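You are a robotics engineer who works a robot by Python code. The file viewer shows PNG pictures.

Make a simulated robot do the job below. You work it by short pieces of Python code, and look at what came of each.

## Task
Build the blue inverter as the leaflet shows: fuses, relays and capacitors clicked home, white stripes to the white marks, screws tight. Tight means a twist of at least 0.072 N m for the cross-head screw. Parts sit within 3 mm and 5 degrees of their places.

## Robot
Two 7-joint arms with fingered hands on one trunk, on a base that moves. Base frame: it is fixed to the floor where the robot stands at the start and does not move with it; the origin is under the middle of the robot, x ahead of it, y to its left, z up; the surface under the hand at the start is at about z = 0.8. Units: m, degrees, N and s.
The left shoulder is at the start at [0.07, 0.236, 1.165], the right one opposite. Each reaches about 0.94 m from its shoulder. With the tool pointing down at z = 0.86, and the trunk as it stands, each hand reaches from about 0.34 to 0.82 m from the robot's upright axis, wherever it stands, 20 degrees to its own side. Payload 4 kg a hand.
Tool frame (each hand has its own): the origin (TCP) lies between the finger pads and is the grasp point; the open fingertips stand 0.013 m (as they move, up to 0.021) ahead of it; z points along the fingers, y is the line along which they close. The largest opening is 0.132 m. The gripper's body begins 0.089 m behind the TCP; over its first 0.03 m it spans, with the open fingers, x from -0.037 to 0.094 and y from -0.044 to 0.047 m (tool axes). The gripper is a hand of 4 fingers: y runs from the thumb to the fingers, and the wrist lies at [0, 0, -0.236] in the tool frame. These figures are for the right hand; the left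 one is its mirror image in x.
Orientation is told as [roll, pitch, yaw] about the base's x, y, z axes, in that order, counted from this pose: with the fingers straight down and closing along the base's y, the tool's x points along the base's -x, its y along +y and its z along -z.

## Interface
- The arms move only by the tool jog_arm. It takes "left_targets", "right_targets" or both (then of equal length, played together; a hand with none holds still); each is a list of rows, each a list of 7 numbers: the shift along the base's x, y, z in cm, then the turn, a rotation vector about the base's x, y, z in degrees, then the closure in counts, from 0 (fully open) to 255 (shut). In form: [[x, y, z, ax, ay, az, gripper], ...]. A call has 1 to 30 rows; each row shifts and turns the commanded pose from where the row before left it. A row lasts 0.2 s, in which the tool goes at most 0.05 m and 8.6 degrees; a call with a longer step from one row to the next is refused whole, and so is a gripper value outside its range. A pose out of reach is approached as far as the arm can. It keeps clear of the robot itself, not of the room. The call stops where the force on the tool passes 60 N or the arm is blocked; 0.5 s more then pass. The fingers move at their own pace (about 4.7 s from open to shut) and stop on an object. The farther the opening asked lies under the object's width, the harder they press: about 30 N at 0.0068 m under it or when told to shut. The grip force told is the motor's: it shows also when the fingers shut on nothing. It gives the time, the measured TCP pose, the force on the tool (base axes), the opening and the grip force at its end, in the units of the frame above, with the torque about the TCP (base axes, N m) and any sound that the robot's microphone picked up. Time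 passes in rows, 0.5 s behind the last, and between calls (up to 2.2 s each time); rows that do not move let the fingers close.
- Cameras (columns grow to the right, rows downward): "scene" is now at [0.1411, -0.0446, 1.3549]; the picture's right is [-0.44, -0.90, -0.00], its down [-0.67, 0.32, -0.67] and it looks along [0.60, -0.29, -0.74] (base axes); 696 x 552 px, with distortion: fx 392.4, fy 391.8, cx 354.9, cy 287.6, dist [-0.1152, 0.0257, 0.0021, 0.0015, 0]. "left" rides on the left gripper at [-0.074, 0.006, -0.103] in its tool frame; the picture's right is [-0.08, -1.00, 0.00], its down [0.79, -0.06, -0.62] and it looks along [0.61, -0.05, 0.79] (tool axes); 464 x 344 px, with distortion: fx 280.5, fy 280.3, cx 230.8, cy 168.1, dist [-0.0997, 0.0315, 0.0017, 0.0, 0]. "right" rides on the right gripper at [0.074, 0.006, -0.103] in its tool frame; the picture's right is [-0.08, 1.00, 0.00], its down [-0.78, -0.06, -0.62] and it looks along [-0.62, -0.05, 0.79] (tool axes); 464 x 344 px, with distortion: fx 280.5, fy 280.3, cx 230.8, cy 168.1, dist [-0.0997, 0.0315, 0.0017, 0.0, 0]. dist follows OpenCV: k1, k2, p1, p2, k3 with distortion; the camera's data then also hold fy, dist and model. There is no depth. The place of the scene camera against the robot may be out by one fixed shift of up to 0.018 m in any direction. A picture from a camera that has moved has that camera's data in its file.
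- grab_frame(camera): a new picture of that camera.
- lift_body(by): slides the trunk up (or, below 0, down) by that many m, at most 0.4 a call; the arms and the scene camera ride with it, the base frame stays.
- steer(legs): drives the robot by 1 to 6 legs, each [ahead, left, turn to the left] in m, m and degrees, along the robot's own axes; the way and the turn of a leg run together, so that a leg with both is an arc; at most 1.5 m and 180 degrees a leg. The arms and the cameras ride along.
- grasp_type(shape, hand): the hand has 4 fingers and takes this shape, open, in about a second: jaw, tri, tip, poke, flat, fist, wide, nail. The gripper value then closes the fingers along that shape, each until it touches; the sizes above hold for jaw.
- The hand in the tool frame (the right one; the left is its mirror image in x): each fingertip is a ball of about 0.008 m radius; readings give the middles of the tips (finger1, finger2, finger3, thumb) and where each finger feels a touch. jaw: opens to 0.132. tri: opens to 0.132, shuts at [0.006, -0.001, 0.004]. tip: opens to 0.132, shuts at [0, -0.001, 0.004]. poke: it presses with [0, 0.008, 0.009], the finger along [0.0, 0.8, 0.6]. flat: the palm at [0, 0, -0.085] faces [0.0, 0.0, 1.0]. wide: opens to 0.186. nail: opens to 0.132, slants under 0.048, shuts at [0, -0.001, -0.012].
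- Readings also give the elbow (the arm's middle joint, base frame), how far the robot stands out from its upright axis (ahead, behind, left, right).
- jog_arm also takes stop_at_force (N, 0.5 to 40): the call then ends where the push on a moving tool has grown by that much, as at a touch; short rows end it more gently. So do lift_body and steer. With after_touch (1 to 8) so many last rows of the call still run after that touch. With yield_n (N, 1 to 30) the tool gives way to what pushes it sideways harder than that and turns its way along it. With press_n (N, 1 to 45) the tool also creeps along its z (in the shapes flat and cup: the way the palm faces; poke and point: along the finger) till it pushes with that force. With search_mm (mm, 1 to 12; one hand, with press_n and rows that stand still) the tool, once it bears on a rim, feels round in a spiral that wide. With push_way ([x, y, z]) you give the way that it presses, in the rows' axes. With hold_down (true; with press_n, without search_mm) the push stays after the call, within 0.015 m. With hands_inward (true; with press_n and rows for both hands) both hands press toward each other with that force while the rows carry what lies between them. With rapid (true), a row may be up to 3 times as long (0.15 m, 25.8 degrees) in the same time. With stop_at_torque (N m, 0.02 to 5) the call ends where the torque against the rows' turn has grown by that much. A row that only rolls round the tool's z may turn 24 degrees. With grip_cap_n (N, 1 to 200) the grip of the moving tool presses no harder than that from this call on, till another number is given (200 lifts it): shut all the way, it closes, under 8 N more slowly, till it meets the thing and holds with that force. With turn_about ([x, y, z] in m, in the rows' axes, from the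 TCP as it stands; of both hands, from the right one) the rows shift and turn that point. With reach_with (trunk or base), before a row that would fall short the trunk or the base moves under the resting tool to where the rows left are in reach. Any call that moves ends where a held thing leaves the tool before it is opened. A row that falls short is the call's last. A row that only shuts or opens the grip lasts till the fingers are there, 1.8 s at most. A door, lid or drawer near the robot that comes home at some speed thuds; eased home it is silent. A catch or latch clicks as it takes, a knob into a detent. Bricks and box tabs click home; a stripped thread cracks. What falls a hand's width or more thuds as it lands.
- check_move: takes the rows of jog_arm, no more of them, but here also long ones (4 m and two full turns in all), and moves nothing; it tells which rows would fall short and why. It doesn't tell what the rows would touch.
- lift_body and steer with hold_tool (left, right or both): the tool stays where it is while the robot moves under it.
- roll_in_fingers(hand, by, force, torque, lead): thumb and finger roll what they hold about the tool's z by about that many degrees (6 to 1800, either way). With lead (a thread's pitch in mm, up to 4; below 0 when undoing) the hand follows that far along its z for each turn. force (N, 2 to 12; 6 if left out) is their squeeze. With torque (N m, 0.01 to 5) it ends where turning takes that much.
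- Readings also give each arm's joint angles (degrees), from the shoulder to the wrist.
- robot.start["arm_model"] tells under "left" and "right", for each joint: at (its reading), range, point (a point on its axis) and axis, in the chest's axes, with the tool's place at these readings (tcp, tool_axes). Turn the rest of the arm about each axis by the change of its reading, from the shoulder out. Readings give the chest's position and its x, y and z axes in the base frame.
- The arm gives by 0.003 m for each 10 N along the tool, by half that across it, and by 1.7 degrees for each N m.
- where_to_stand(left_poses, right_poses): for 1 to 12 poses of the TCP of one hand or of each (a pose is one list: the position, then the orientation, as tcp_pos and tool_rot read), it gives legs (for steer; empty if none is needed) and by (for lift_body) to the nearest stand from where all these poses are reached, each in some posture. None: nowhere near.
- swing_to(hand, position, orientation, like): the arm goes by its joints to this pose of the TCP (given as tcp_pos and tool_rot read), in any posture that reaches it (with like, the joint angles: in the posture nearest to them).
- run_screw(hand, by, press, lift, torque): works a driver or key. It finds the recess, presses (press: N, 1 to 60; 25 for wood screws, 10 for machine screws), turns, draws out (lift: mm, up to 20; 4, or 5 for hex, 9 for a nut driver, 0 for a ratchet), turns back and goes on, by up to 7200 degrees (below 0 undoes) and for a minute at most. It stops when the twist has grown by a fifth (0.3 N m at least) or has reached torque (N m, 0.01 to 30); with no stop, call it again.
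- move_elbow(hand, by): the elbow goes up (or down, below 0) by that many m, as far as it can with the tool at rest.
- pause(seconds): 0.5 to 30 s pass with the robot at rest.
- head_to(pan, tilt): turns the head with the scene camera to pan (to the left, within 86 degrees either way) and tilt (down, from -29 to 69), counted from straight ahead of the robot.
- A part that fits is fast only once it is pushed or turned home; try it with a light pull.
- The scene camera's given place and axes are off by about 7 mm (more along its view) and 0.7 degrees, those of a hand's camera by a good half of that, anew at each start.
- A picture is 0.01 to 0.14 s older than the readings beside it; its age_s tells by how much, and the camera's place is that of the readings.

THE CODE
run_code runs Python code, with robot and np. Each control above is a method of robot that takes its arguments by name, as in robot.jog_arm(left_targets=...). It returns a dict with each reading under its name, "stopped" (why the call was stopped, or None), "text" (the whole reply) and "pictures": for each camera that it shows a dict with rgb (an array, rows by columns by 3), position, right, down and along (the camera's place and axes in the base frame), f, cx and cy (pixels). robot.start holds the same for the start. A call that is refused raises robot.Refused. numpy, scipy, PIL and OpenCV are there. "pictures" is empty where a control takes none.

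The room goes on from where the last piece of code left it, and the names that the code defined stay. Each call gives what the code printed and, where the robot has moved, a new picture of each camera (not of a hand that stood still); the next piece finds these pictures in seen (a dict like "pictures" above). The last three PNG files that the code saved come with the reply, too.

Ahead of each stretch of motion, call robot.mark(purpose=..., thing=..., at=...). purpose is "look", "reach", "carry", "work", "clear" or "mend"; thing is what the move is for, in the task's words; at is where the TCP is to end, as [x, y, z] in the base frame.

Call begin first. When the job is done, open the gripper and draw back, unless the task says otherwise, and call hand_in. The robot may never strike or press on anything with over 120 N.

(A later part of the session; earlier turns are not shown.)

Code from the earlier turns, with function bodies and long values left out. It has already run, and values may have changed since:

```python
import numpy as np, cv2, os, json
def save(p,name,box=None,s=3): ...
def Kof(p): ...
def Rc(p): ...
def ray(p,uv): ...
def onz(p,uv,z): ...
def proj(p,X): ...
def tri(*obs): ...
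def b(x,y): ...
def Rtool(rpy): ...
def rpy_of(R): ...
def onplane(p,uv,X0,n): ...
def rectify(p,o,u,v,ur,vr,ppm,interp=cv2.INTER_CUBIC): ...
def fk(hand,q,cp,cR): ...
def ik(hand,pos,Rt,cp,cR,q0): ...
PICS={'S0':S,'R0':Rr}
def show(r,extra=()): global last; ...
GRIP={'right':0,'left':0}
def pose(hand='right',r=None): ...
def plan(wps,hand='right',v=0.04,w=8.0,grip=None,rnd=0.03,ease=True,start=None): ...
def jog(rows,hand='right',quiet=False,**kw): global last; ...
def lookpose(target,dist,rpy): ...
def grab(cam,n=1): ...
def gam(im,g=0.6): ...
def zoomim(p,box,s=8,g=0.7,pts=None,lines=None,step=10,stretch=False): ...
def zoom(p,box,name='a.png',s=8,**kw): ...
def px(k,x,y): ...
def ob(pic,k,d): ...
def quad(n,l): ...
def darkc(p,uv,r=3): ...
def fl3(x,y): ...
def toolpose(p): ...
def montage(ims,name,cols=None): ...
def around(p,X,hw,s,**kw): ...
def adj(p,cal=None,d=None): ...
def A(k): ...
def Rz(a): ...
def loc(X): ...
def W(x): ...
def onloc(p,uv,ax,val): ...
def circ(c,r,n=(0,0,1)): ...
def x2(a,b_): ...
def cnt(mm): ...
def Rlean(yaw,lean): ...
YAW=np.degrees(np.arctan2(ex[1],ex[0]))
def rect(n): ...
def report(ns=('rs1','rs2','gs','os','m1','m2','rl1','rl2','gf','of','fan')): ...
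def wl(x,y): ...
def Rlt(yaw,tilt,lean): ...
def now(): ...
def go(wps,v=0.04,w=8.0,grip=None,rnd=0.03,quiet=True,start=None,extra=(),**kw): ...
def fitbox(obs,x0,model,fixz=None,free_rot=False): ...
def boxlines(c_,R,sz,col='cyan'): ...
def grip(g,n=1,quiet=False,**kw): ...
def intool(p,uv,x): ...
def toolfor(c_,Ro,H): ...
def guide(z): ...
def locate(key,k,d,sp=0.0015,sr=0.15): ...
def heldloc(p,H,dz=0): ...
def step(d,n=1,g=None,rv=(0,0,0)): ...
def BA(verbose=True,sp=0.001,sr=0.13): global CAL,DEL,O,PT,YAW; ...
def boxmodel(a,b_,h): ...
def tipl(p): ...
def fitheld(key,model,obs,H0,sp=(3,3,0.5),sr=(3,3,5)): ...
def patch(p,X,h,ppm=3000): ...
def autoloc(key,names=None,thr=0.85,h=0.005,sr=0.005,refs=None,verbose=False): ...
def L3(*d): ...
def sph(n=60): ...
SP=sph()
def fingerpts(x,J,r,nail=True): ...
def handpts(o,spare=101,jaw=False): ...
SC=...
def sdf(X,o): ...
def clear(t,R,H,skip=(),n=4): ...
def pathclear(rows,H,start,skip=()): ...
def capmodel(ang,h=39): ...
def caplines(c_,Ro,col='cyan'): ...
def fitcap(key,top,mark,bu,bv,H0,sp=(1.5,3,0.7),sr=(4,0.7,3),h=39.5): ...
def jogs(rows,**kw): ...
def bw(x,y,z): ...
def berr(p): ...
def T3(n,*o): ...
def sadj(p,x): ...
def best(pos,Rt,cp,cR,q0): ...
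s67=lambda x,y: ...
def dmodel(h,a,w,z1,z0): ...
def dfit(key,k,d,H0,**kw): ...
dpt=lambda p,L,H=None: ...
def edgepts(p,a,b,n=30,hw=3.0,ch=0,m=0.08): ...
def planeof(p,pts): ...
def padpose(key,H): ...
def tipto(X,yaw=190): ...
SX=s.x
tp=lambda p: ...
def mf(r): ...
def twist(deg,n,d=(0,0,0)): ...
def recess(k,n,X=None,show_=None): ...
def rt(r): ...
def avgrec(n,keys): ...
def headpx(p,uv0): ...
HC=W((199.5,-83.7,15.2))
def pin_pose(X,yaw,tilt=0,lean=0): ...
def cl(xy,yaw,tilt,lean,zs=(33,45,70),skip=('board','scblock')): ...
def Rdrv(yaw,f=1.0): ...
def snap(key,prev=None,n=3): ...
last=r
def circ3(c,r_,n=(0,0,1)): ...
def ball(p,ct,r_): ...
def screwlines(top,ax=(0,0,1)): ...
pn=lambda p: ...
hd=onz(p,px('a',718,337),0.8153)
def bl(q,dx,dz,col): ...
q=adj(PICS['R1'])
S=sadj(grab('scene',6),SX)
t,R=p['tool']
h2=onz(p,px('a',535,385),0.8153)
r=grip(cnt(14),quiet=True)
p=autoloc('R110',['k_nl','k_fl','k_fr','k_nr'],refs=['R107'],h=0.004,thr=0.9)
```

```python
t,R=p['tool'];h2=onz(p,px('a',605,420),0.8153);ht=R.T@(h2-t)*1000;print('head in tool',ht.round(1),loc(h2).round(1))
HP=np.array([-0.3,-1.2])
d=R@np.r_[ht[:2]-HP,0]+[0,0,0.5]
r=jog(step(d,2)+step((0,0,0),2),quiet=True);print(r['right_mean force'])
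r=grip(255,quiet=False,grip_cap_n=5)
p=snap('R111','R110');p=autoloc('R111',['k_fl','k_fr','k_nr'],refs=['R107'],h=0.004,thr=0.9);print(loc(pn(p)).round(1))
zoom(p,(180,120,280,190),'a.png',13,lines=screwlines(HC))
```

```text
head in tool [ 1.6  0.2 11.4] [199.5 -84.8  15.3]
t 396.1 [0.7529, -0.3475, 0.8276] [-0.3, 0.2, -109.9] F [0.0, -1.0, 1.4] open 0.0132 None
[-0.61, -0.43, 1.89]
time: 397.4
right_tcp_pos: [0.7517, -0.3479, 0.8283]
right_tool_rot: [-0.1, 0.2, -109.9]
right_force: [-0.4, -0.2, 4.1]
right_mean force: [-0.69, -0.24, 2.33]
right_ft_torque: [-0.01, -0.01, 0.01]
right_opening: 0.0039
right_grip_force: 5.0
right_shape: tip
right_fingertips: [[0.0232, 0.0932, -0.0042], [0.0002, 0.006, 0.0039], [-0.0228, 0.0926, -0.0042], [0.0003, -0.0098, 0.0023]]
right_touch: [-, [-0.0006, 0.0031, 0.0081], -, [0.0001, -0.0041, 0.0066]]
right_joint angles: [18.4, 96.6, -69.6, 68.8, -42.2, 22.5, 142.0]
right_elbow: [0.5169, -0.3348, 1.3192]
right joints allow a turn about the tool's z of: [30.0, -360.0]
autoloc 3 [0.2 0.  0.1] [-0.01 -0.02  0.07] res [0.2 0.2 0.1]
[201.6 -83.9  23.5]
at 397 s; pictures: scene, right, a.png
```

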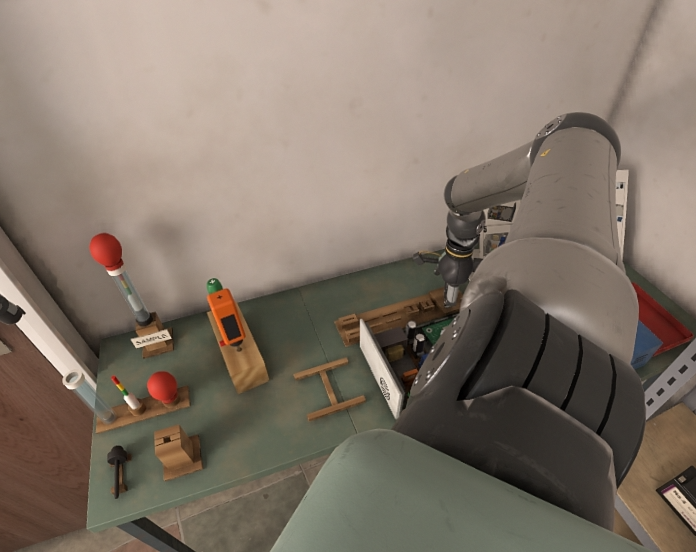

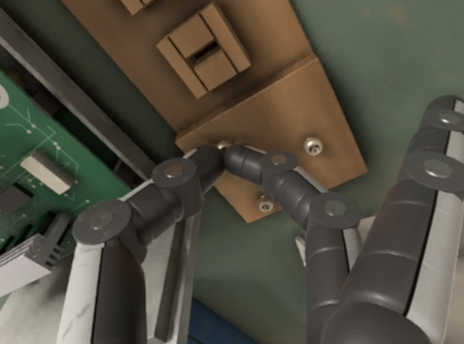

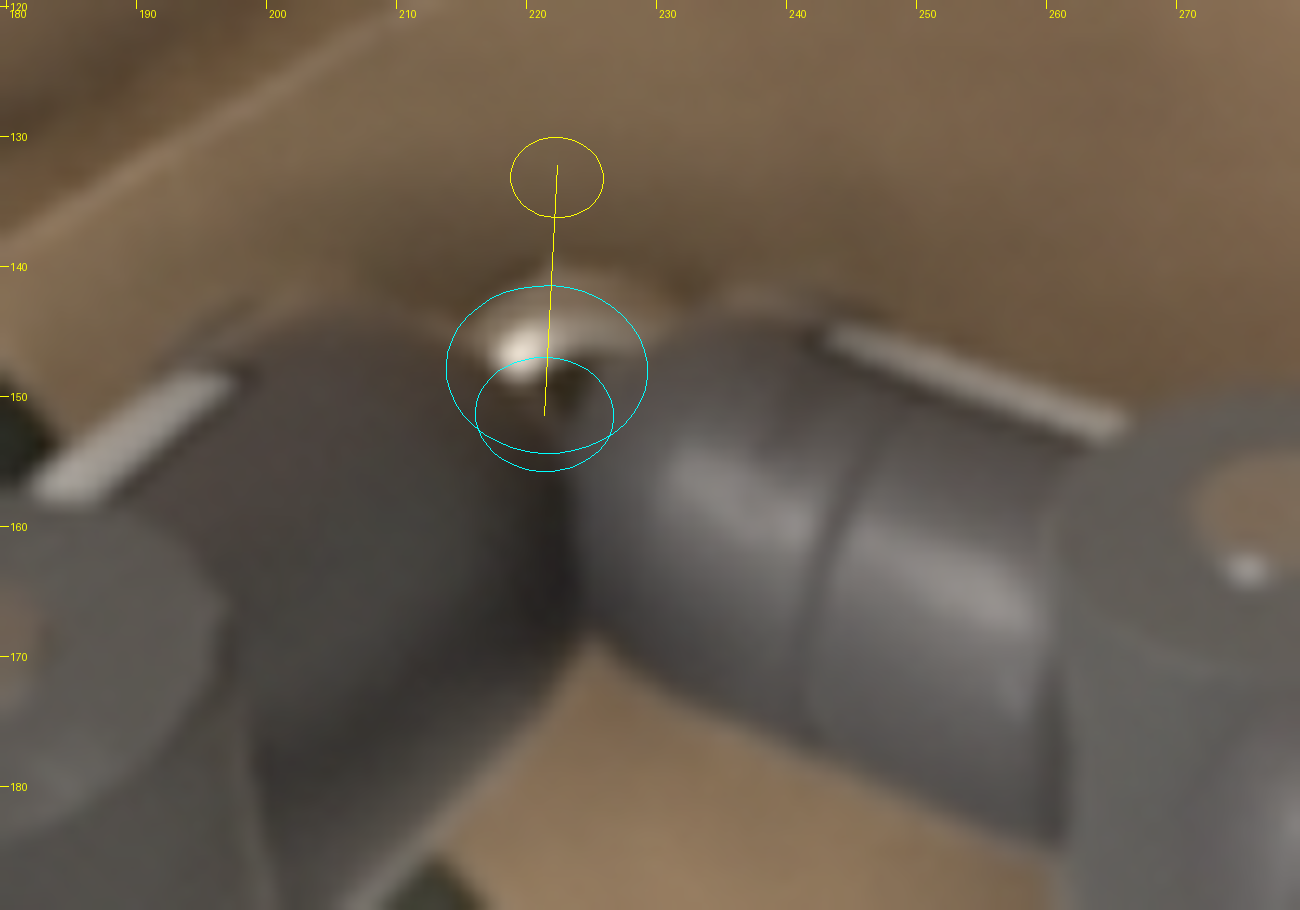

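```python
t,R=now()
robot.mark(purpose='mend',thing='first cross-head screw',at=[float(x) for x in t+[0,0,0.04]])
r=grip(cnt(16),quiet=True)
r=go([(t+[0,0,0.04],None)],v=0.02)
print(clear(*now(),handpts(132)))
r=robot.grasp_type(shape='nail',hand='right');GRIP['right']=0;last=r
r=grip(cnt(20),n=3,quiet=False,grip_cap_n=12)
p=snap('R112');zoom(p,(0,60,464,344),'a.png',3)
```

```text
t 399.8 [0.7518, -0.3479, 0.8285] [-0.2, 0.2, -109.9] F [0.1, -0.7, 0.7] open 0.0171 None
t 400.8 [0.7511, -0.347, 0.8669] [-0.2, 0.2, -109.9] F [-1.1, 0.3, 0.8] open 0.0169 None
[(21.8, 'f3', 'leaf'), (22.3, 'th', 'conn'), (23.0, 'th', 'hsr'), (30.4, 'th', 'hsl')]
time: 405.3
right_tcp_pos: [0.7513, -0.3472, 0.8667]
right_tool_rot: [-0.2, 0.2, -109.9]
right_force: [-0.1, -0.3, -0.4]
right_mean force: [-0.09, -0.09, -0.01]
right_ft_torque: [0.02, 0.01, 0.01]
right_opening: 0.0207
right_grip_force: 0.0
right_shape: nail
right_fingertips: [[0.0225, 0.102, -0.0122], [0.0, 0.0185, -0.0108], [-0.0233, 0.1002, -0.0093], [0.0003, -0.0203, -0.0133]]
right_joint angles: [19.6, 101.5, -68.4, 73.3, -44.9, 23.2, 142.4]
right_elbow: [0.5065, -0.3403, 1.3489]
right joints allow a turn about the tool's z of: [30.0, -360.0]
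at 405 s; pictures: scene, right, a.png
```

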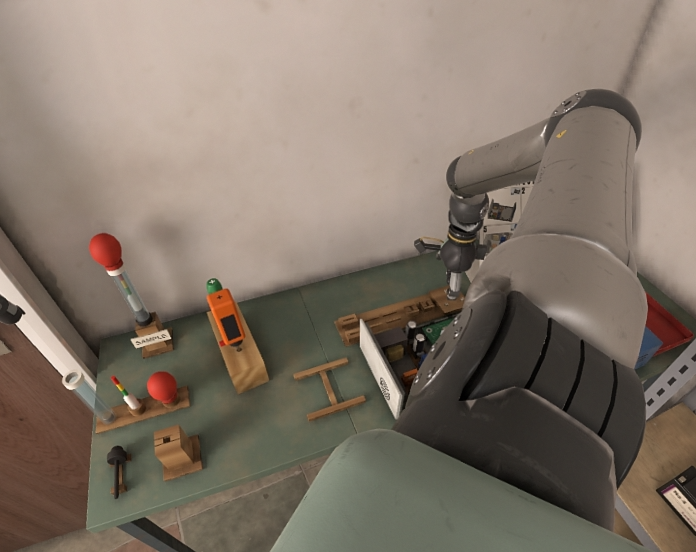

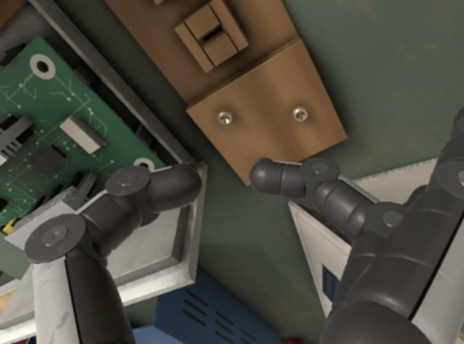

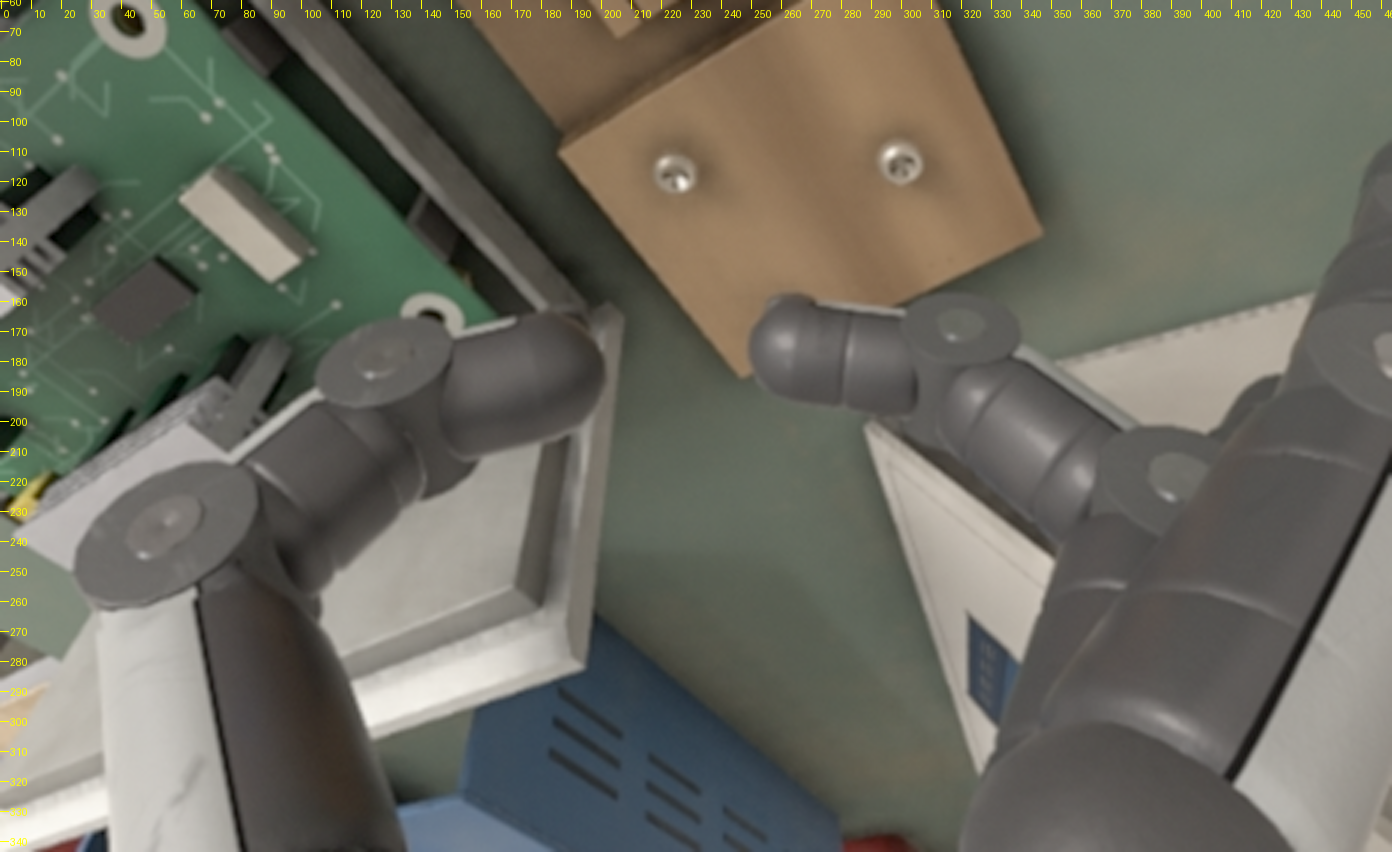

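```python
q=PICS['R112']
print(intool(q,(125.5,179.5),0.0121),intool(q,(54.5,234.5),0.0125),intool(q,(319.5,167.8),0.0105),intool(q,(394.5,218.8),0.011))
zoom(p,(100,140,350,230),'a.png',6,g=0.6)
for g in(cnt(20),cnt(14),cnt(8),255): print(robot.check_move(right_targets=[[0,0,0,0,0,0,g]])['text'])
```

```text
[ 12.1 -39.2 -18.6] [ 12.5 -56.1 -46.1] [ 10.5  38.7 -17. ] [ 11.   55.8 -45.7]
every row is in reach
right fingertips at the last pose, as now bent (base frame): [[0.856, -0.36, 0.879], [0.769, -0.353, 0.878], [0.838, -0.403, 0.875], [0.733, -0.34, 0.88]]
every row is in reach
right fingertips at the last pose, as now bent (base frame): [[0.856, -0.36, 0.879], [0.769, -0.353, 0.878], [0.838, -0.403, 0.875], [0.733, -0.34, 0.88]]
every row is in reach
right fingertips at the last pose, as now bent (base frame): [[0.856, -0.36, 0.879], [0.769, -0.353, 0.878], [0.838, -0.403, 0.875], [0.733, -0.34, 0.88]]
every row is in reach
right fingertips at the last pose, as now bent (base frame): [[0.856, -0.36, 0.879], [0.769, -0.353, 0.878], [0.838, -0.403, 0.875], [0.733, -0.34, 0.88]]
at 405 s; pictures: scene, a.png
```

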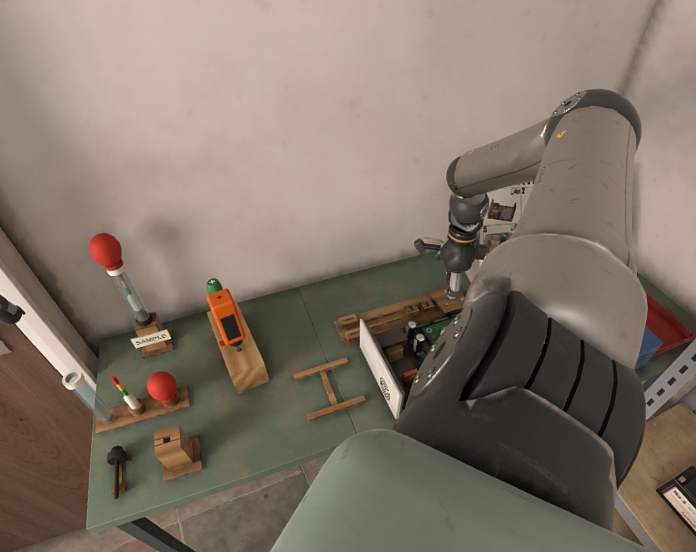

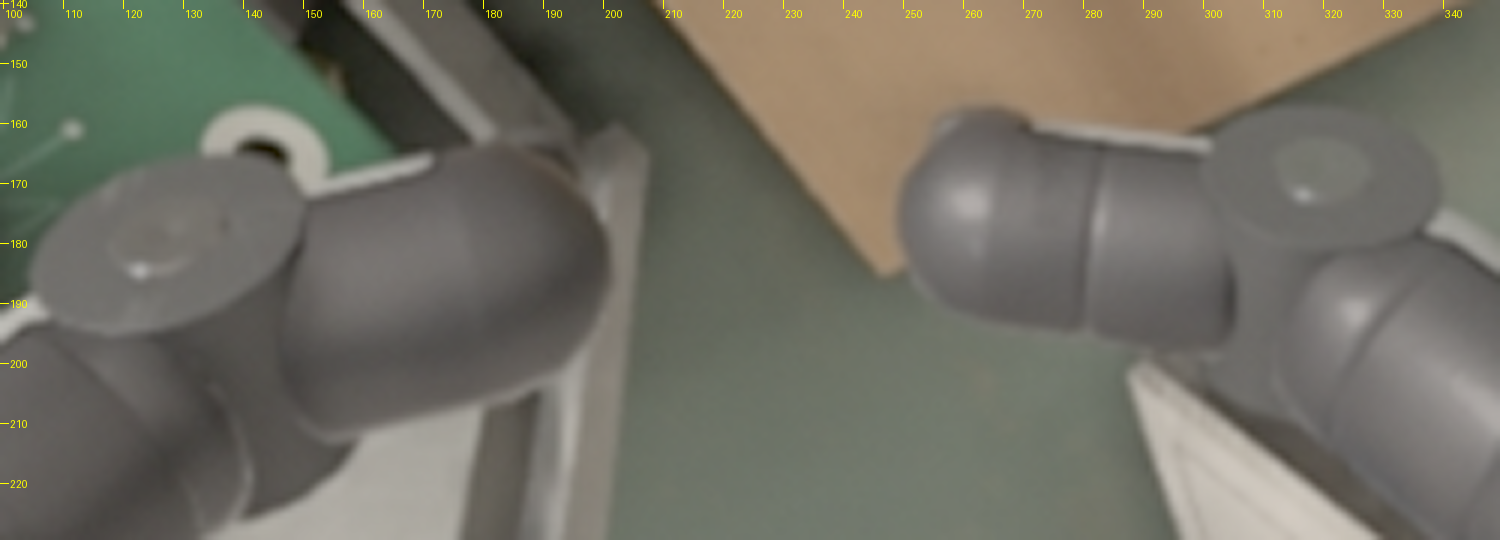

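```python
def fpts(x,J,r):
    J=[np.array([x,a,b_]) for a,b_ in J];P=[]
    for a,b_ in zip(J[:-1],J[1:]):
        for s in np.linspace(0,1,int(np.linalg.norm(b_-a)/4)+2): P.append(a+(b_-a)*s+SP*r)
    an=np.linspace(0,2*np.pi,20,endpoint=False)
    for j in J[1:3]:
        for sx in(-1,0,1): P.append(j+np.c_[np.full(20,sx*(r+.8)),np.cos(an)*(r+.2),np.sin(an)*(r+.2)])
    return np.vstack(P)
def nailpts(o,spare=101):
    d=(o-20.7)/2;f2=[(33,-90),(55.8+.6*d,-45.5),(38.7+d,-17),(18.5+d,-11)];th=[(-33,-90),(-56.3-.6*d,-46),(-39.2-d,-18.6),(-20.3-d,-13.3)]
    s=(spare-78)/23;sp_=[(33,-90),(58+5*s,-46.5-2.5*s),(70+14*s,-17-6.5*s),(spare,4-15*s)]
    g=np.array(np.meshgrid(np.linspace(-40,37,9),np.linspace(-46,47,9),[-87,-110,-138])).reshape(3,-1).T
    H=dict(f2=fpts(0,f2,8.2),th=fpts(0,th,9.7),f1=fpts(23,sp_,8.3),f3=fpts(-23,sp_,8.3),palm=g,cam=np.array([80,8,-110])+SP*21)
    return {k:v+[0,0,4] for k,v in H.items()}
NP=np.array([-0.3,-0.7,-6.1])/1000
def npose(X,yaw,tilt=0,lean=0,P=None):
    R_=Rlt(YAW+yaw,tilt,lean);return np.array(X)-R_@(NP if P is None else P),R_
SC['leaf']=((188,-600,0),(330,-185,60));SC['leaf2']=((205,-600,60),(290,-188,200));SC['leaf3']=((240,-600,200),(330,-196,330))
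HN=[nailpts(7,85),nailpts(18,101)]
def ncl(xy,yaw,tilt,lean,zs,skip,HH=HN): return min(clear(*npose(W((*xy,z)),yaw,tilt,lean),H,skip,1)[0] for H in HH for z in zs)
for nm,xy in(('sc1',(199.6,-83.7)),('sc2',(239.8,-106.8)),('sc3',(199.8,-130.2))):
    res=[(yw,ncl(xy,yw,0,0,(15.3,45),(('th','scblock'),('f2','scblock')))) for yw in range(-140,200,10)]
    print(nm,[x for x in res if x[1][0]>-1])
for nm,xy in dict(p1=(0,0),p2=(136.7,0),p3=(136.2,-81.3)).items():
    res=[(yw,ncl(xy,yw,0,0,(37,55),())) for yw in range(-140,210,5)]
    print(nm,[x for x in res if x[1][0]>-2.5])
```

```text
sc1 [(-140, (0.5, 'f3', 'leaf'))]
sc2 [(-120, (-0.4, 'f3', 'leaf')), (-110, (0.6, 'f1', 'table')), (-100, (0.6, 'f1', 'table')), (-90, (0.6, 'f1', 'table')), (-80, (0.6, 'f1', 'table')), (-70, (0.6, 'f1', 'table')), (-60, (0.6, 'f1', 'table')), (-50, (0.6, 'f1', 'table')), (-40, (0.6, 'f1', 'table'))]
sc3 []
p1 [(25, (-1.0, 'th', 'bcaps')), (30, (-1.2, 'th', 'bcaps')), (35, (-1.1, 'th', 'bcaps')), (40, (-0.4, 'th', 'bcaps')), (45, (-1.6, 'th', 'hsl')), (95, (-1.2, 'th', 'hsl')), (100, (1.7, 'th', 'hsl')), (105, (3.5, 'f2', 'tabN1')), (110, (3.4, 'f2', 'tabN1')), (115, (3.2, 'f2', 'tabN1')), (120, (2.8, 'f2', 'tabN1')), (125, (2.9, 'f2', 'tabN1')), (130, (1.2, 'th', 'relB')), (135, (0.3, 'th', 'relB')), (140, (-0.5, 'th', 'relA'))]
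p2 [(-130, (-2.1, 'th', 'capB')), (-125, (-1.0, 'th', 'capB')), (-120, (0.9, 'th', 'capB')), (-115, (3.1, 'f2', 'tabF1')), (-110, (3.3, 'f2', 'tabF1')), (-105, (4.1, 'f2', 'tabF1')), (-100, (2.3, 'th', 'hsl')), (-95, (-0.6, 'th', 'hsl')), (-45, (-1.9, 'th', 'hsl')), (-40, (0.6, 'th', 'hsl')), (-35, (1.2, 'f1', 'coil'))]
p3 [(-85, (-1.4, 'th', 'hsr')), (-80, (-1.1, 'th', 'rpanel_in'))]
at 405 s; pictures: none, as the robot has not moved
```

```python
q=A('R107');print('holder',[loc(tri((A('R107'),a),(A('R50'),b))[0]).round(1) for a,b in [((201.5,81.5),(225.0,255.5)),((252,49),(254,254))]])
HP_=[nailpts(7,93),nailpts(17,101)]
sk=(('th','scblock'),('f2','scblock'))
for nm,xy in(('sc1',(199.6,-83.7)),('sc3',(199.8,-130.2))):
    for yw in list(range(-145,60,10))+list(range(95,200,10)):
        o=[clear(*npose(W((*xy,15.3)),yw),H,sk,3) for H in HP_];o=sorted(o[0]+o[1]);seen_=set();o=[x for x in o if not(x[1:] in seen_ or seen_.add(x[1:]))]
        print(nm,yw,o[:4])
```

```text
holder [array([205.7, -54.1,  14.2]), array([234.1, -54. ,  14.2])]
sc1 -145 [(-3.3, 'f3', 'leaf'), (2.8, 'palm', 'rpanel'), (4.2, 'f1', 'scblock'), (4.8, 'th', 'rimf')]
sc1 -135 [(-0.2, 'th', 'rimf'), (3.5, 'th', 'tabF2'), (3.6, 'palm', 'rpanel'), (5.8, 'f1', 'table')]
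sc1 -125 [(-2.2, 'th', 'rimf'), (-0.4, 'th', 'tabF2'), (2.7, 'th', 'floor'), (3.3, 'f3', 'scblock')]
sc1 -115 [(-2.2, 'palm', 'rpanel'), (-1.8, 'th', 'rimf'), (-1.5, 'th', 'tabF2')]
sc1 -105 [(-2.3, 'palm', 'rpanel'), (-2.2, 'th', 'rimf'), (-0.9, 'th', 'tabF2')]
sc1 -95 [(-2.3, 'th', 'rimf'), (-1.7, 'palm', 'rpanel'), (-0.3, 'th', 'tabF2')]
sc1 -85 [(-2.4, 'th', 'rimf'), (-0.0, 'palm', 'rpanel'), (2.0, 'th', 'rpanel_in')]
sc1 -75 [(-3.2, 'th', 'rpanel_in'), (-2.4, 'th', 'rimf'), (-2.2, 'th', 'rpanel')]
sc1 -65 [(-3.7, 'th', 'rpanel'), (-3.2, 'th', 'rpanel_in'), (-1.9, 'palm', 'rpanel')]
sc1 -55 [(-3.7, 'th', 'rpanel'), (-3.2, 'th', 'rpanel_in'), (-1.8, 'palm', 'rpanel')]
sc1 -45 [(-3.7, 'th', 'rpanel'), (-1.8, 'palm', 'rpanel'), (0.4, 'th', 'rpanel_in')]
sc1 -35 [(-5.6, 'f1', 'caph'), (-2.5, 'palm', 'rpanel'), (-0.4, 'th', 'rpanel')]
sc1 -25 [(-5.9, 'f1', 'caph'), (-2.4, 'palm', 'rpanel'), (0.3, 'f2', 'caph'), (0.8, 'f1', 'rack')]
sc1 -15 [(-2.8, 'f1', 'caph'), (-0.8, 'palm', 'rpanel'), (0.1, 'f2', 'caph'), (0.8, 'f1', 'rack')]
sc1 -5 [(-6.0, 'f3', 'caph'), (-1.5, 'palm', 'rpanel'), (0.7, 'f2', 'caph'), (0.8, 'f1', 'rack')]
sc1 5 [(-5.9, 'f3', 'caph'), (-0.6, 'f1', 'rimf'), (-0.6, 'palm', 'rpanel')]
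sc1 15 [(-6.0, 'f1', 'floor'), (-2.5, 'f1', 'rimf'), (-2.1, 'f1', 'board'), (-1.9, 'f1', 'tabF1')]
sc1 25 [(-6.0, 'f1', 'floor'), (-2.6, 'cam', 'rpanel'), (-2.1, 'f1', 'board')]
sc1 35 [(-6.0, 'f1', 'floor'), (-5.0, 'f1', 'conn'), (-3.3, 'f3', 'floor')]
sc1 45 [(-6.5, 'f1', 'conn'), (-6.0, 'f1', 'floor'), (-6.0, 'f3', 'floor')]
sc1 55 [(-6.0, 'f1', 'floor'), (-6.0, 'f3', 'floor'), (-5.9, 'f1', 'conn')]
sc1 95 [(-8.3, 'f3', 'hsr'), (-6.0, 'f3', 'floor'), (-3.7, 'f1', 'rpanel')]
sc1 105 [(-6.0, 'f3', 'floor'), (-3.7, 'f1', 'rpanel'), (-3.2, 'f2', 'rpanel_in')]
sc1 115 [(-5.6, 'f3', 'floor'), (-3.7, 'f2', 'rpanel'), (-3.7, 'f3', 'rpanel'), (-3.5, 'palm', 'rpanel')]
sc1 125 [(-3.7, 'f2', 'rpanel'), (-3.7, 'f3', 'rpanel'), (-3.2, 'f3', 'rpanel_in')]
sc1 135 [(-3.7, 'f2', 'rpanel'), (-3.7, 'f3', 'rpanel'), (-3.2, 'f3', 'rpanel_in')]
sc1 145 [(-3.7, 'f3', 'rpanel'), (-3.2, 'f3', 'rpanel_in'), (-3.0, 'palm', 'rpanel')]
sc1 155 [(-3.7, 'f3', 'rpanel'), (-2.8, 'f3', 'rpanel_in'), (-2.2, 'palm', 'rpanel')]
sc1 165 [(-10.1, 'f1', 'leaf'), (-3.4, 'f3', 'rpanel'), (-2.8, 'palm', 'rpanel')]
sc1 175 [(-10.2, 'f1', 'leaf'), (0.7, 'palm', 'rpanel'), (0.8, 'f3', 'rpanel')]
sc1 185 [(-6.2, 'f1', 'leaf'), (-4.6, 'f3', 'leaf'), (-2.8, 'palm', 'rpanel')]
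sc1 195 [(-10.9, 'f3', 'leaf'), (1.1, 'f1', 'leaf'), (1.6, 'palm', 'rpanel'), (3.4, 'th', 'caph')]
sc3 -145 [(-29.9, 'f3', 'leaf'), (-20.9, 'f1', 'leaf'), (-7.5, 'f3', 'leaf2')]
sc3 -135 [(-29.8, 'f3', 'leaf'), (-8.8, 'f1', 'leaf'), (-5.8, 'f3', 'leaf2')]
sc3 -125 [(-24.8, 'f3', 'leaf'), (-3.7, 'th', 'rpanel'), (-3.2, 'th', 'rpanel_in')]
sc3 -115 [(-16.9, 'f3', 'leaf'), (-3.7, 'th', 'rpanel'), (-3.4, 'palm', 'rpanel')]
sc3 -105 [(-3.7, 'th', 'rpanel'), (-3.1, 'th', 'rpanel_in'), (-2.3, 'palm', 'rpanel')]
sc3 -95 [(-1.7, 'th', 'rpanel'), (-0.3, 'palm', 'rpanel'), (3.7, 'palm', 'rpanel_in')]
sc3 -85 [(-0.3, 'palm', 'rpanel'), (3.7, 'palm', 'rpanel_in'), (5.8, 'f1', 'table'), (6.9, 'th', 'rpanel')]
sc3 -75 [(-3.3, 'palm', 'rpanel'), (3.7, 'palm', 'rpanel_in'), (5.8, 'f1', 'table')]
sc3 -65 [(-2.6, 'palm', 'rpanel'), (4.5, 'palm', 'rpanel_in'), (5.0, 'f1', 'scblock'), (11.0, 'f1', 'table')]
sc3 -55 [(-3.2, 'palm', 'rpanel'), (1.9, 'f1', 'rack'), (3.6, 'f1', 'scblock'), (5.7, 'palm', 'rpanel_in')]
sc3 -45 [(0.8, 'f1', 'rack'), (1.1, 'palm', 'rpanel'), (4.4, 'f1', 'caph'), (6.0, 'palm', 'leaf2')]
sc3 -35 [(-5.6, 'f1', 'caph'), (-1.3, 'palm', 'leaf2'), (0.8, 'f1', 'rack'), (1.8, 'palm', 'rpanel')]
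sc3 -25 [(-6.0, 'f1', 'caph'), (-0.0, 'palm', 'leaf2'), (0.8, 'f1', 'rack'), (1.5, 'palm', 'rpanel')]
sc3 -15 [(-6.0, 'th', 'leaf'), (-3.7, 'f1', 'caph'), (-1.9, 'cam', 'rpanel')]
sc3 -5 [(-9.8, 'th', 'leaf'), (-6.0, 'f3', 'caph'), (-3.3, 'cam', 'rpanel')]
sc3 5 [(-9.0, 'th', 'leaf'), (-6.0, 'f3', 'caph'), (-1.2, 'th', 'leaf2'), (-1.1, 'palm', 'rpanel')]
sc3 15 [(-9.7, 'th', 'leaf'), (-6.0, 'f1', 'floor'), (-2.5, 'f1', 'rimf')]
sc3 25 [(-8.1, 'th', 'leaf'), (-6.0, 'f1', 'floor'), (-3.7, 'f1', 'rpanel')]
sc3 35 [(-6.0, 'f1', 'floor'), (-4.1, 'th', 'leaf'), (-3.7, 'f1', 'rpanel'), (-3.2, 'f1', 'rpanel_in')]
sc3 45 [(-6.0, 'f1', 'floor'), (-6.0, 'f3', 'floor'), (-3.7, 'f1', 'rpanel')]
sc3 55 [(-6.5, 'f3', 'conn'), (-6.0, 'f3', 'floor'), (-5.9, 'f1', 'floor'), (-3.7, 'f1', 'rpanel')]
sc3 95 [(-13.7, 'cam', 'leaf2'), (-3.7, 'f3', 'rpanel'), (-3.2, 'f3', 'rpanel_in')]
sc3 105 [(-26.0, 'cam', 'leaf2'), (-3.7, 'f3', 'rpanel'), (-2.5, 'palm', 'rpanel')]
sc3 115 [(-33.3, 'cam', 'leaf2'), (-1.5, 'palm', 'rpanel'), (0.1, 'f3', 'rpanel')]
sc3 125 [(-32.9, 'cam', 'leaf2'), (-3.7, 'palm', 'rpanel'), (5.2, 'palm', 'rpanel_in')]
sc3 135 [(-26.1, 'cam', 'leaf2'), (-2.3, 'palm', 'rpanel'), (3.1, 'f1', 'leaf')]
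sc3 145 [(-15.7, 'cam', 'leaf2'), (-7.4, 'f1', 'leaf'), (1.6, 'palm', 'rpanel')]
sc3 155 [(-15.0, 'f1', 'leaf'), (-4.6, 'cam', 'leaf2'), (-1.6, 'f1', 'leaf2')]
sc3 165 [(-24.1, 'f1', 'leaf'), (-6.8, 'f1', 'leaf2'), (-5.2, 'f2', 'leaf')]
sc3 175 [(-29.9, 'f1', 'leaf'), (-9.3, 'f2', 'leaf'), (-7.7, 'f1', 'leaf2')]
sc3 185 [(-29.9, 'f1', 'leaf'), (-8.7, 'f2', 'leaf'), (-6.4, 'f3', 'leaf')]
sc3 195 [(-29.8, 'f1', 'leaf'), (-22.8, 'f3', 'leaf'), (-9.1, 'f2', 'leaf')]
at 405 s; pictures: none, as the robot has not moved
```

```python
q=A('R79');P0=W((196,-185,-2.5));e_=Rz(YAW)@np.array([-0.223,-0.975,0])
X=loc(onplane(q,(280+820/6-.5,-.5),P0,e_));print(X.round(0));q=A('R112');print(loc(onplane(q,(980/3-.5,60+770/3-.5),P0,e_)).round(0))
```

```text
[ 260. -200.  103.]
[ 204. -187.   99.]
at 405 s; pictures: none, as the robot has not moved
```

```python
print(loc(onplane(q,(1050/3-.5,60+548/3-.5),P0,e_)).round(0))
_sdf=sdf
def sdf(X,o):
    if isinstance(o,dict): return _sdf((X-o['p'])@o['R'],o['b'])
    return _sdf(X,o)
be=np.radians(30);n_=np.array([0.975,-0.223,0]);e0=np.array([-0.223,-0.975,0]);up=n_*np.sin(be)+[0,0,np.cos(be)]
for k in('leaf2','leaf3'): SC.pop(k)
SC['leaf']=dict(p=np.array([196,-185,-2.5]),R=np.c_[e0,up,np.cross(e0,up)],b=((-1,0,-4),(430,320,4)))
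SC['leafbase']=dict(p=np.array([196,-185,-2.5]),R=np.c_[e0,n_,[0,0,1]],b=((-1,0,-2),(430,150,2)))
SC['caph']=((205.5,-54,0),(234,15,14.2))
for yw,tl,ln in[(-150,0,4),(-155,0,4),(-145,0,4),(-150,0,8)]: print('sc1',yw,ln,[clear(*npose(W((199.6,-83.7,15.3)),yw,tl,ln),H,sk,3) for H in HP_])
res=[(ncl((199.8,-130.2),yw,tl,ln,(15.3,),sk,HP_),yw,tl,ln) for yw in range(-100,30,8) for tl in(-2,2) for ln in range(-32,33,8)]
for x in sorted(res,reverse=True)[:12]: print('sc3',x)
res=[(ncl((136.2,-81.3),yw,tl,ln,(37,50),(),[nailpts(7,93),nailpts(15,101)]),yw,tl,ln) for yw in range(-86,-70,2) for tl in(-8,-4,0) for ln in range(-4,21,4)]
for tl in(-8,-4,0): print('p3',sorted([x for x in res if x[2]==tl],reverse=True)[:3])
```

```text
[ 231. -193.   53.]
sc1 -150 4 [[(1.2, 'f1', 'scblock'), (4.2, 'f1', 'table'), (7.2, 'th', 'rack')], [(6.9, 'th', 'rack'), (7.9, 'f1', 'scblock'), (8.1, 'f3', 'leaf')]]
sc1 -155 4 [[(3.1, 'f1', 'scblock'), (3.9, 'f3', 'leaf'), (4.2, 'f1', 'table')], [(1.0, 'f3', 'leaf'), (6.9, 'th', 'rack'), (8.6, 'th', 'caph')]]
sc1 -145 4 [[(3.3, 'f1', 'scblock'), (4.2, 'f1', 'table'), (7.4, 'f3', 'table')], [(5.2, 'th', 'rimf'), (6.9, 'th', 'rack'), (8.1, 'palm', 'rpanel')]]
sc1 -150 8 [[(0.7, 'f1', 'scblock'), (2.6, 'f1', 'table'), (7.2, 'th', 'rack')], [(6.6, 'f1', 'scblock'), (6.9, 'th', 'rack'), (7.8, 'f1', 'table')]]
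sc3 ((6.1, 'f3', 'table'), -52, 2, -8)
sc3 ((5.6, 'f1', 'caph'), -44, 2, -8)
sc3 ((4.4, 'palm', 'rpanel'), -60, 2, -8)
sc3 ((3.0, 'f3', 'table'), -44, 2, -16)
sc3 ((3.0, 'f3', 'table'), -52, 2, -16)
sc3 ((3.0, 'f3', 'table'), -60, 2, -16)
sc3 ((3.0, 'f3', 'table'), -68, 2, -16)
sc3 ((3.0, 'f3', 'table'), -76, 2, -16)
sc3 ((3.0, 'f3', 'table'), -84, 2, -16)
sc3 ((1.9, 'palm', 'rpanel'), -68, 2, -8)
sc3 ((0.9, 'palm', 'rpanel'), -84, -2, 0)
sc3 ((0.5, 'palm', 'rpanel'), -52, 2, 0)
p3 [((-1.0, 'f1', 'caph'), -82, -8, -4), ((-1.0, 'f1', 'caph'), -84, -8, -4), ((-2.1, 'th', 'hsr'), -86, -8, -4)]
p3 [((0.3, 'th', 'hsr'), -78, -4, 8), ((0.3, 'th', 'hsr'), -80, -4, 4), ((0.1, 'th', 'hsr'), -82, -4, 0)]
p3 [((0.1, 'th', 'hsr'), -80, 0, 4), ((0.1, 'th', 'hsr'), -82, 0, 0), ((-0.0, 'th', 'hsr'), -76, 0, 12)]
at 405 s; pictures: none, as the robot has not moved
```

```python
p=autoloc('R112',['k_nl','k_fl','k_fr','k_nr'],refs=['R107'],h=0.004,thr=0.85)
npt=lambda p:p['tool'][0]+p['tool'][1]@NP
wps=[npose(W((199.6,-84,42)),-146,0,2),npose(W((199.6,-84,25)),-146,0,2)]
rows=plan(wps,'right',0.015,7,cnt(18),0.01,start=p['tool']);print(pathclear(rows,nailpts(19),p['tool']),robot.check_move(right_targets=rows)['text'])
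```

```text
autoloc 4 [0.3 1.4 0.2] [-0.03 -0.01  0.12] res [0.  0.4 0.3 0.5]
[(7.0, 'palm', 'rpanel', 7), (8.0, 'f3', 'leaf', 5), (9.4, 'palm', 'rpanel', 6), (9.8, 'f3', 'leaf', 4)] every row is in reach
right fingertips at the last pose, as now bent (base frame): [[0.837, -0.408, 0.83], [0.764, -0.361, 0.83], [0.801, -0.437, 0.829], [0.738, -0.333, 0.832]]
at 405 s; pictures: scene
```

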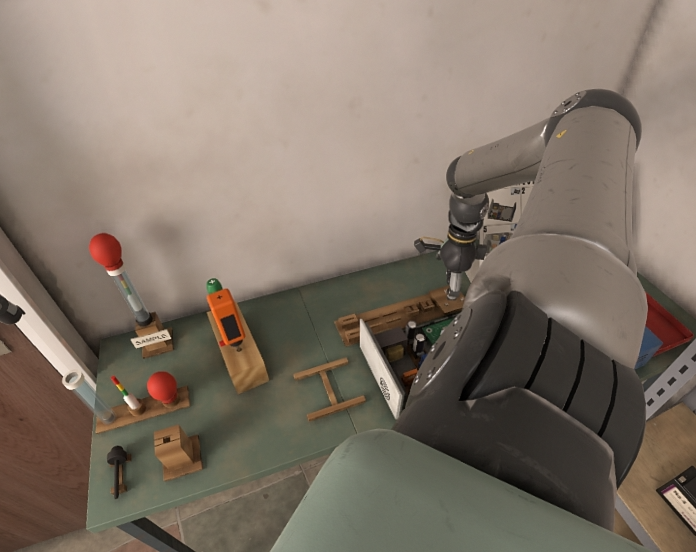

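```python
wps=[npose(W((199.6,-84,42)),-144,0,2),npose(W((199.6,-84,25)),-144,0,2)]
robot.mark(purpose='reach',thing='first cross-head screw',at=[float(x) for x in npose(HC,-144,0,2)[0]])
r=go(wps,v=0.015,w=7,grip=cnt(17),rnd=0.01,start=p['tool']);print(r['right_joint angles'],r.get('right_touch'))
KB=['k_nl','k_fl','k_fr','k_nr']
p=snap('R113');p=autoloc('R113',KB,refs=['R107'],h=0.004,thr=0.85,verbose=True);print(loc(npt(p)).round(1))
zoom(p,(150,120,310,220),'a.png',8,lines=screwlines(HC))
```

```text
t 407.7 [0.7518, -0.3478, 0.8185] [0.1, -2.2, -135.9] F [-0.3, -0.3, -0.3] open 0.0168 None
[21.2, 93.7, -69.4, 65.9, -47.5, 20.3, 165.4] None
k_fr R107 0.98 -0.0 0.8
k_nr R107 0.99 0.2 0.7
autoloc 2 [ 0.  -0.5  0.3] [-0.   -0.01 -0.01] res [0.1 0. ]
[200.5 -84.6  24.5]
at 408 s; pictures: scene, right, a.png
```

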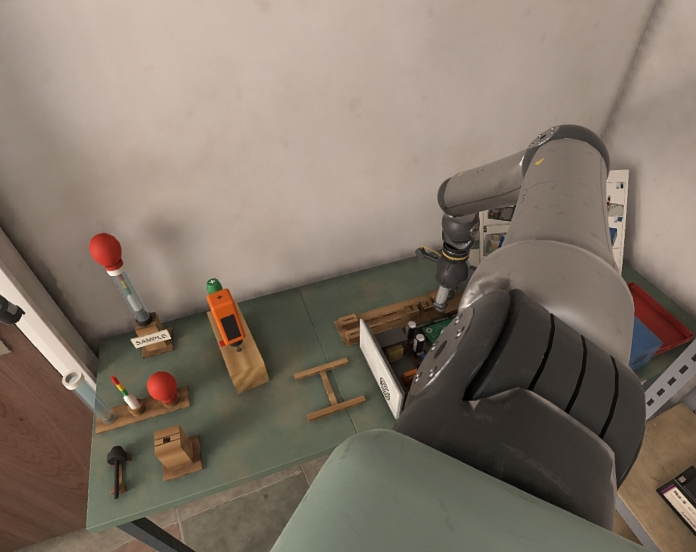

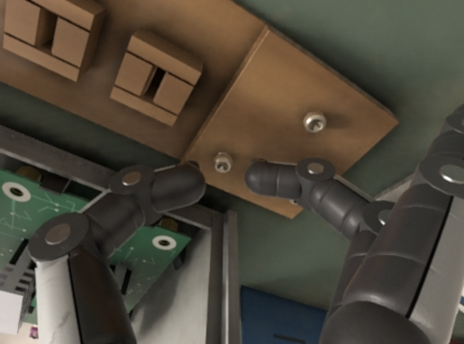

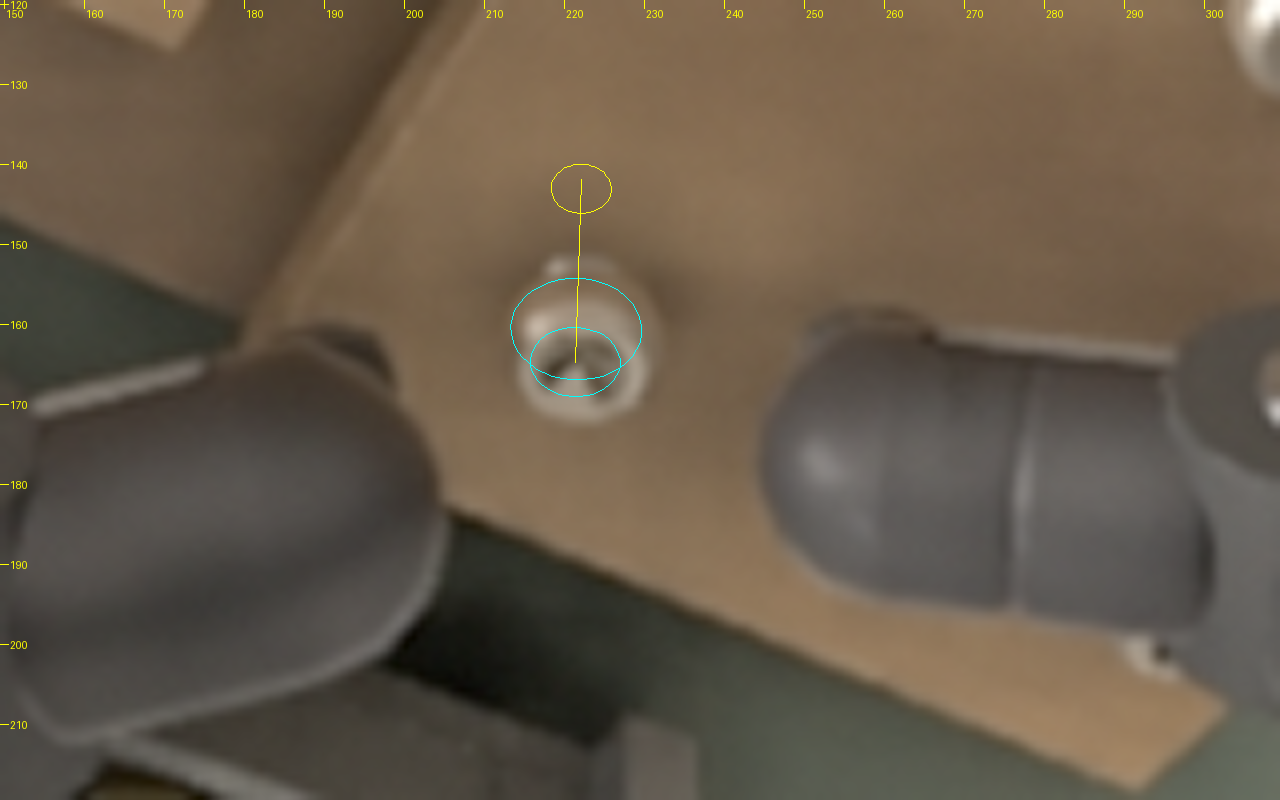

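```python
print(intool(PICS['R113'],(224.8,180),-0.0005))
hd=onz(p,px('a',580,378),0.8153);print(loc(hd).round(1));d=(hd-npt(p))*1000;dz=d[2];d[2]=-5
r=jog(step(d,2)+step((0,0,dz+5-3),8),quiet=True,stop_at_force=3);print(r.get('right_touch'),r['right_fingertips'])
p=snap('R114','R113');p=autoloc('R114',KB,refs=['R107'],h=0.004,thr=0.85);print(loc(npt(p)).round(1))
zoom(p,(150,120,310,220),'a.png',8,lines=screwlines(hd),pts=[npt(p)])
```

```text
[-0.5 -0.2 -7.8]
[198.7 -84.5  15.3]
t 410.3 [0.75, -0.3477, 0.8094] [0.1, -2.0, -136.0] F [0.1, 0.9, 0.9] open 0.017 stopped in row 10 (right hand): the force on the tool changed by as much as was asked; the commanded pose now lies on the row's line, as far along as the tool got
[None, None, None, [0.0021, -0.0156, -0.0029]] [[0.0232, 0.1005, -0.0108], [-0.0006, 0.0159, -0.0112], [-0.0232, 0.1023, -0.0129], [0.0, -0.0176, -0.013]]
autoloc 3 [-1.1 -0.8 -0.6] [ 0.04 -0.02  0.54] res [0.4 2.1 0.2]
[198.  -85.2  14.4]
at 410 s; pictures: scene, right, a.png
```

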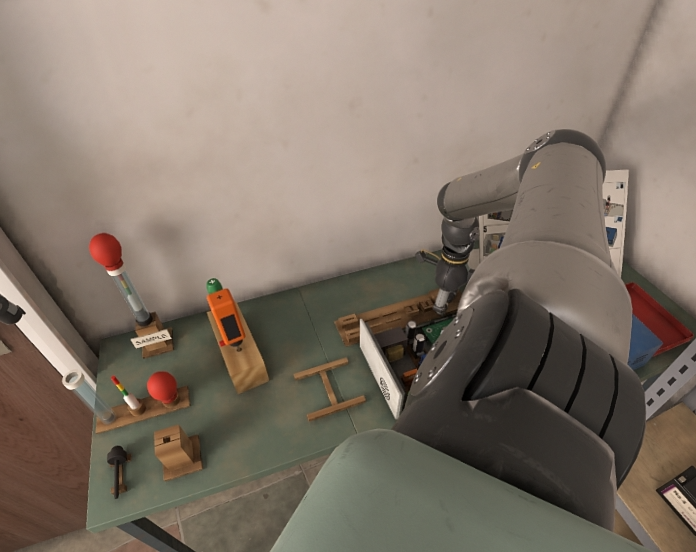

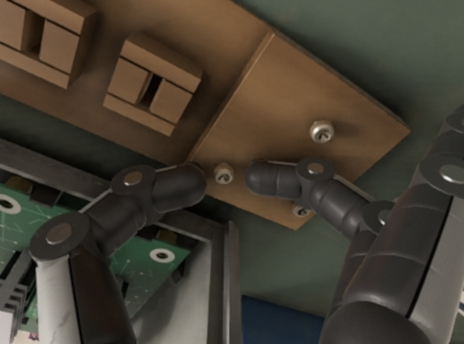

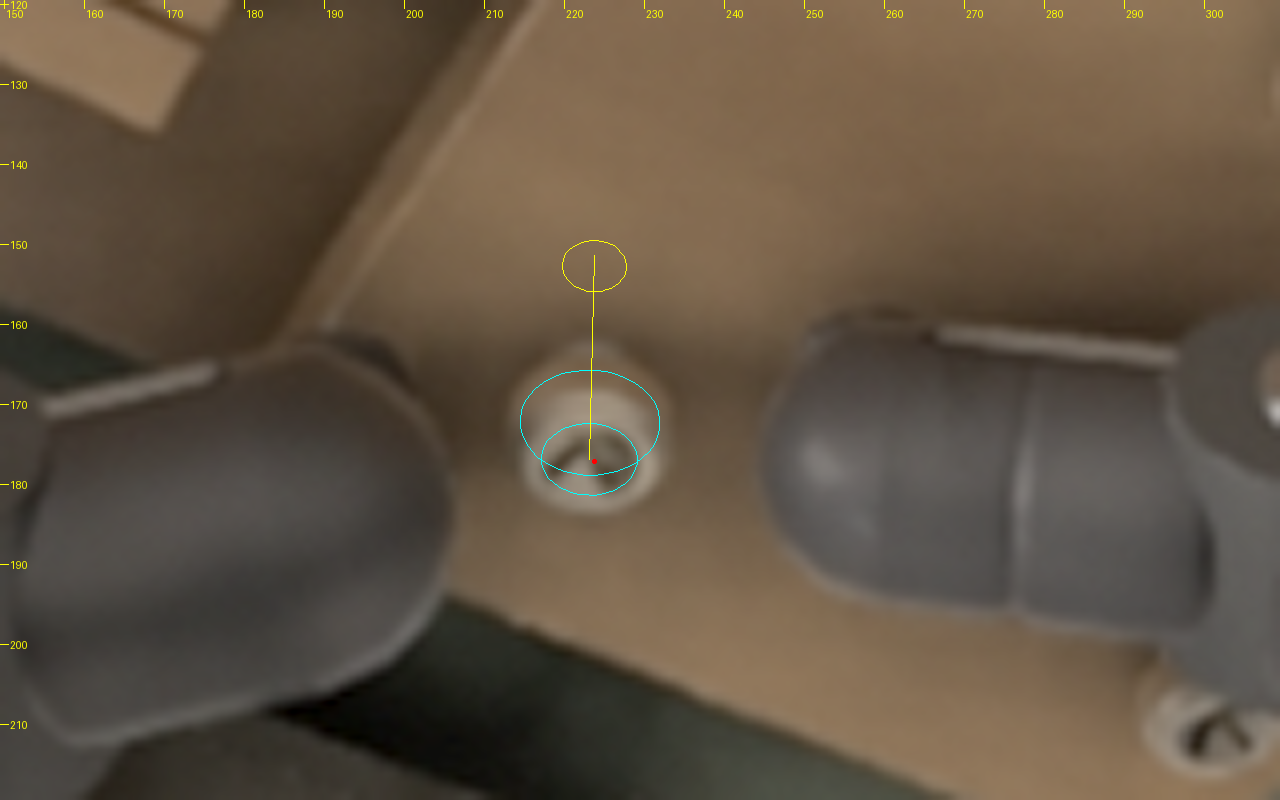

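```python
t,R=p['tool']
r=jog(step(R@np.array([0,-0.65,0]),1,g=255)+step((0,0,0),1,g=255),quiet=False,grip_cap_n=5,press_n=2,push_way=[0,0,-1])
p=snap('R115');p=autoloc('R115',['k_fl','k_fr','k_nr'],refs=['R107'],h=0.004,thr=0.92);print(loc(npt(p)).round(1))
zoom(p,(175,135,275,215),'a.png',12,lines=screwlines(HC),pts=[npt(p)])
```

```text
time: 411.7
right_tcp_pos: [0.7497, -0.346, 0.8077]
right_tool_rot: [0.1, -2.2, -136.0]
right_force: [0.6, -1.2, 1.8]
right_ft_torque: [0.02, 0.01, -0.01]
right_opening: 0.0052
right_grip_force: 5.0
right_shape: nail
right_fingertips: [[0.0223, 0.0927, -0.0041], [-0.0002, 0.0093, -0.0117], [-0.0225, 0.0927, -0.0034], [0.0001, -0.0117, -0.0123]]
right_touch: [-, [0.0015, 0.0038, -0.0113], -, [0.0011, -0.0044, -0.0106]]
right_joint angles: [20.7, 92.7, -70.0, 65.3, -46.3, 20.1, 165.7]
right_elbow: [0.5213, -0.3272, 1.2979]
right joints allow a turn about the tool's z of: [0.0, -340.0]
too few ['k_nr']
[196.9 -83.8  14.9]
at 412 s; pictures: scene, right, a.png
```

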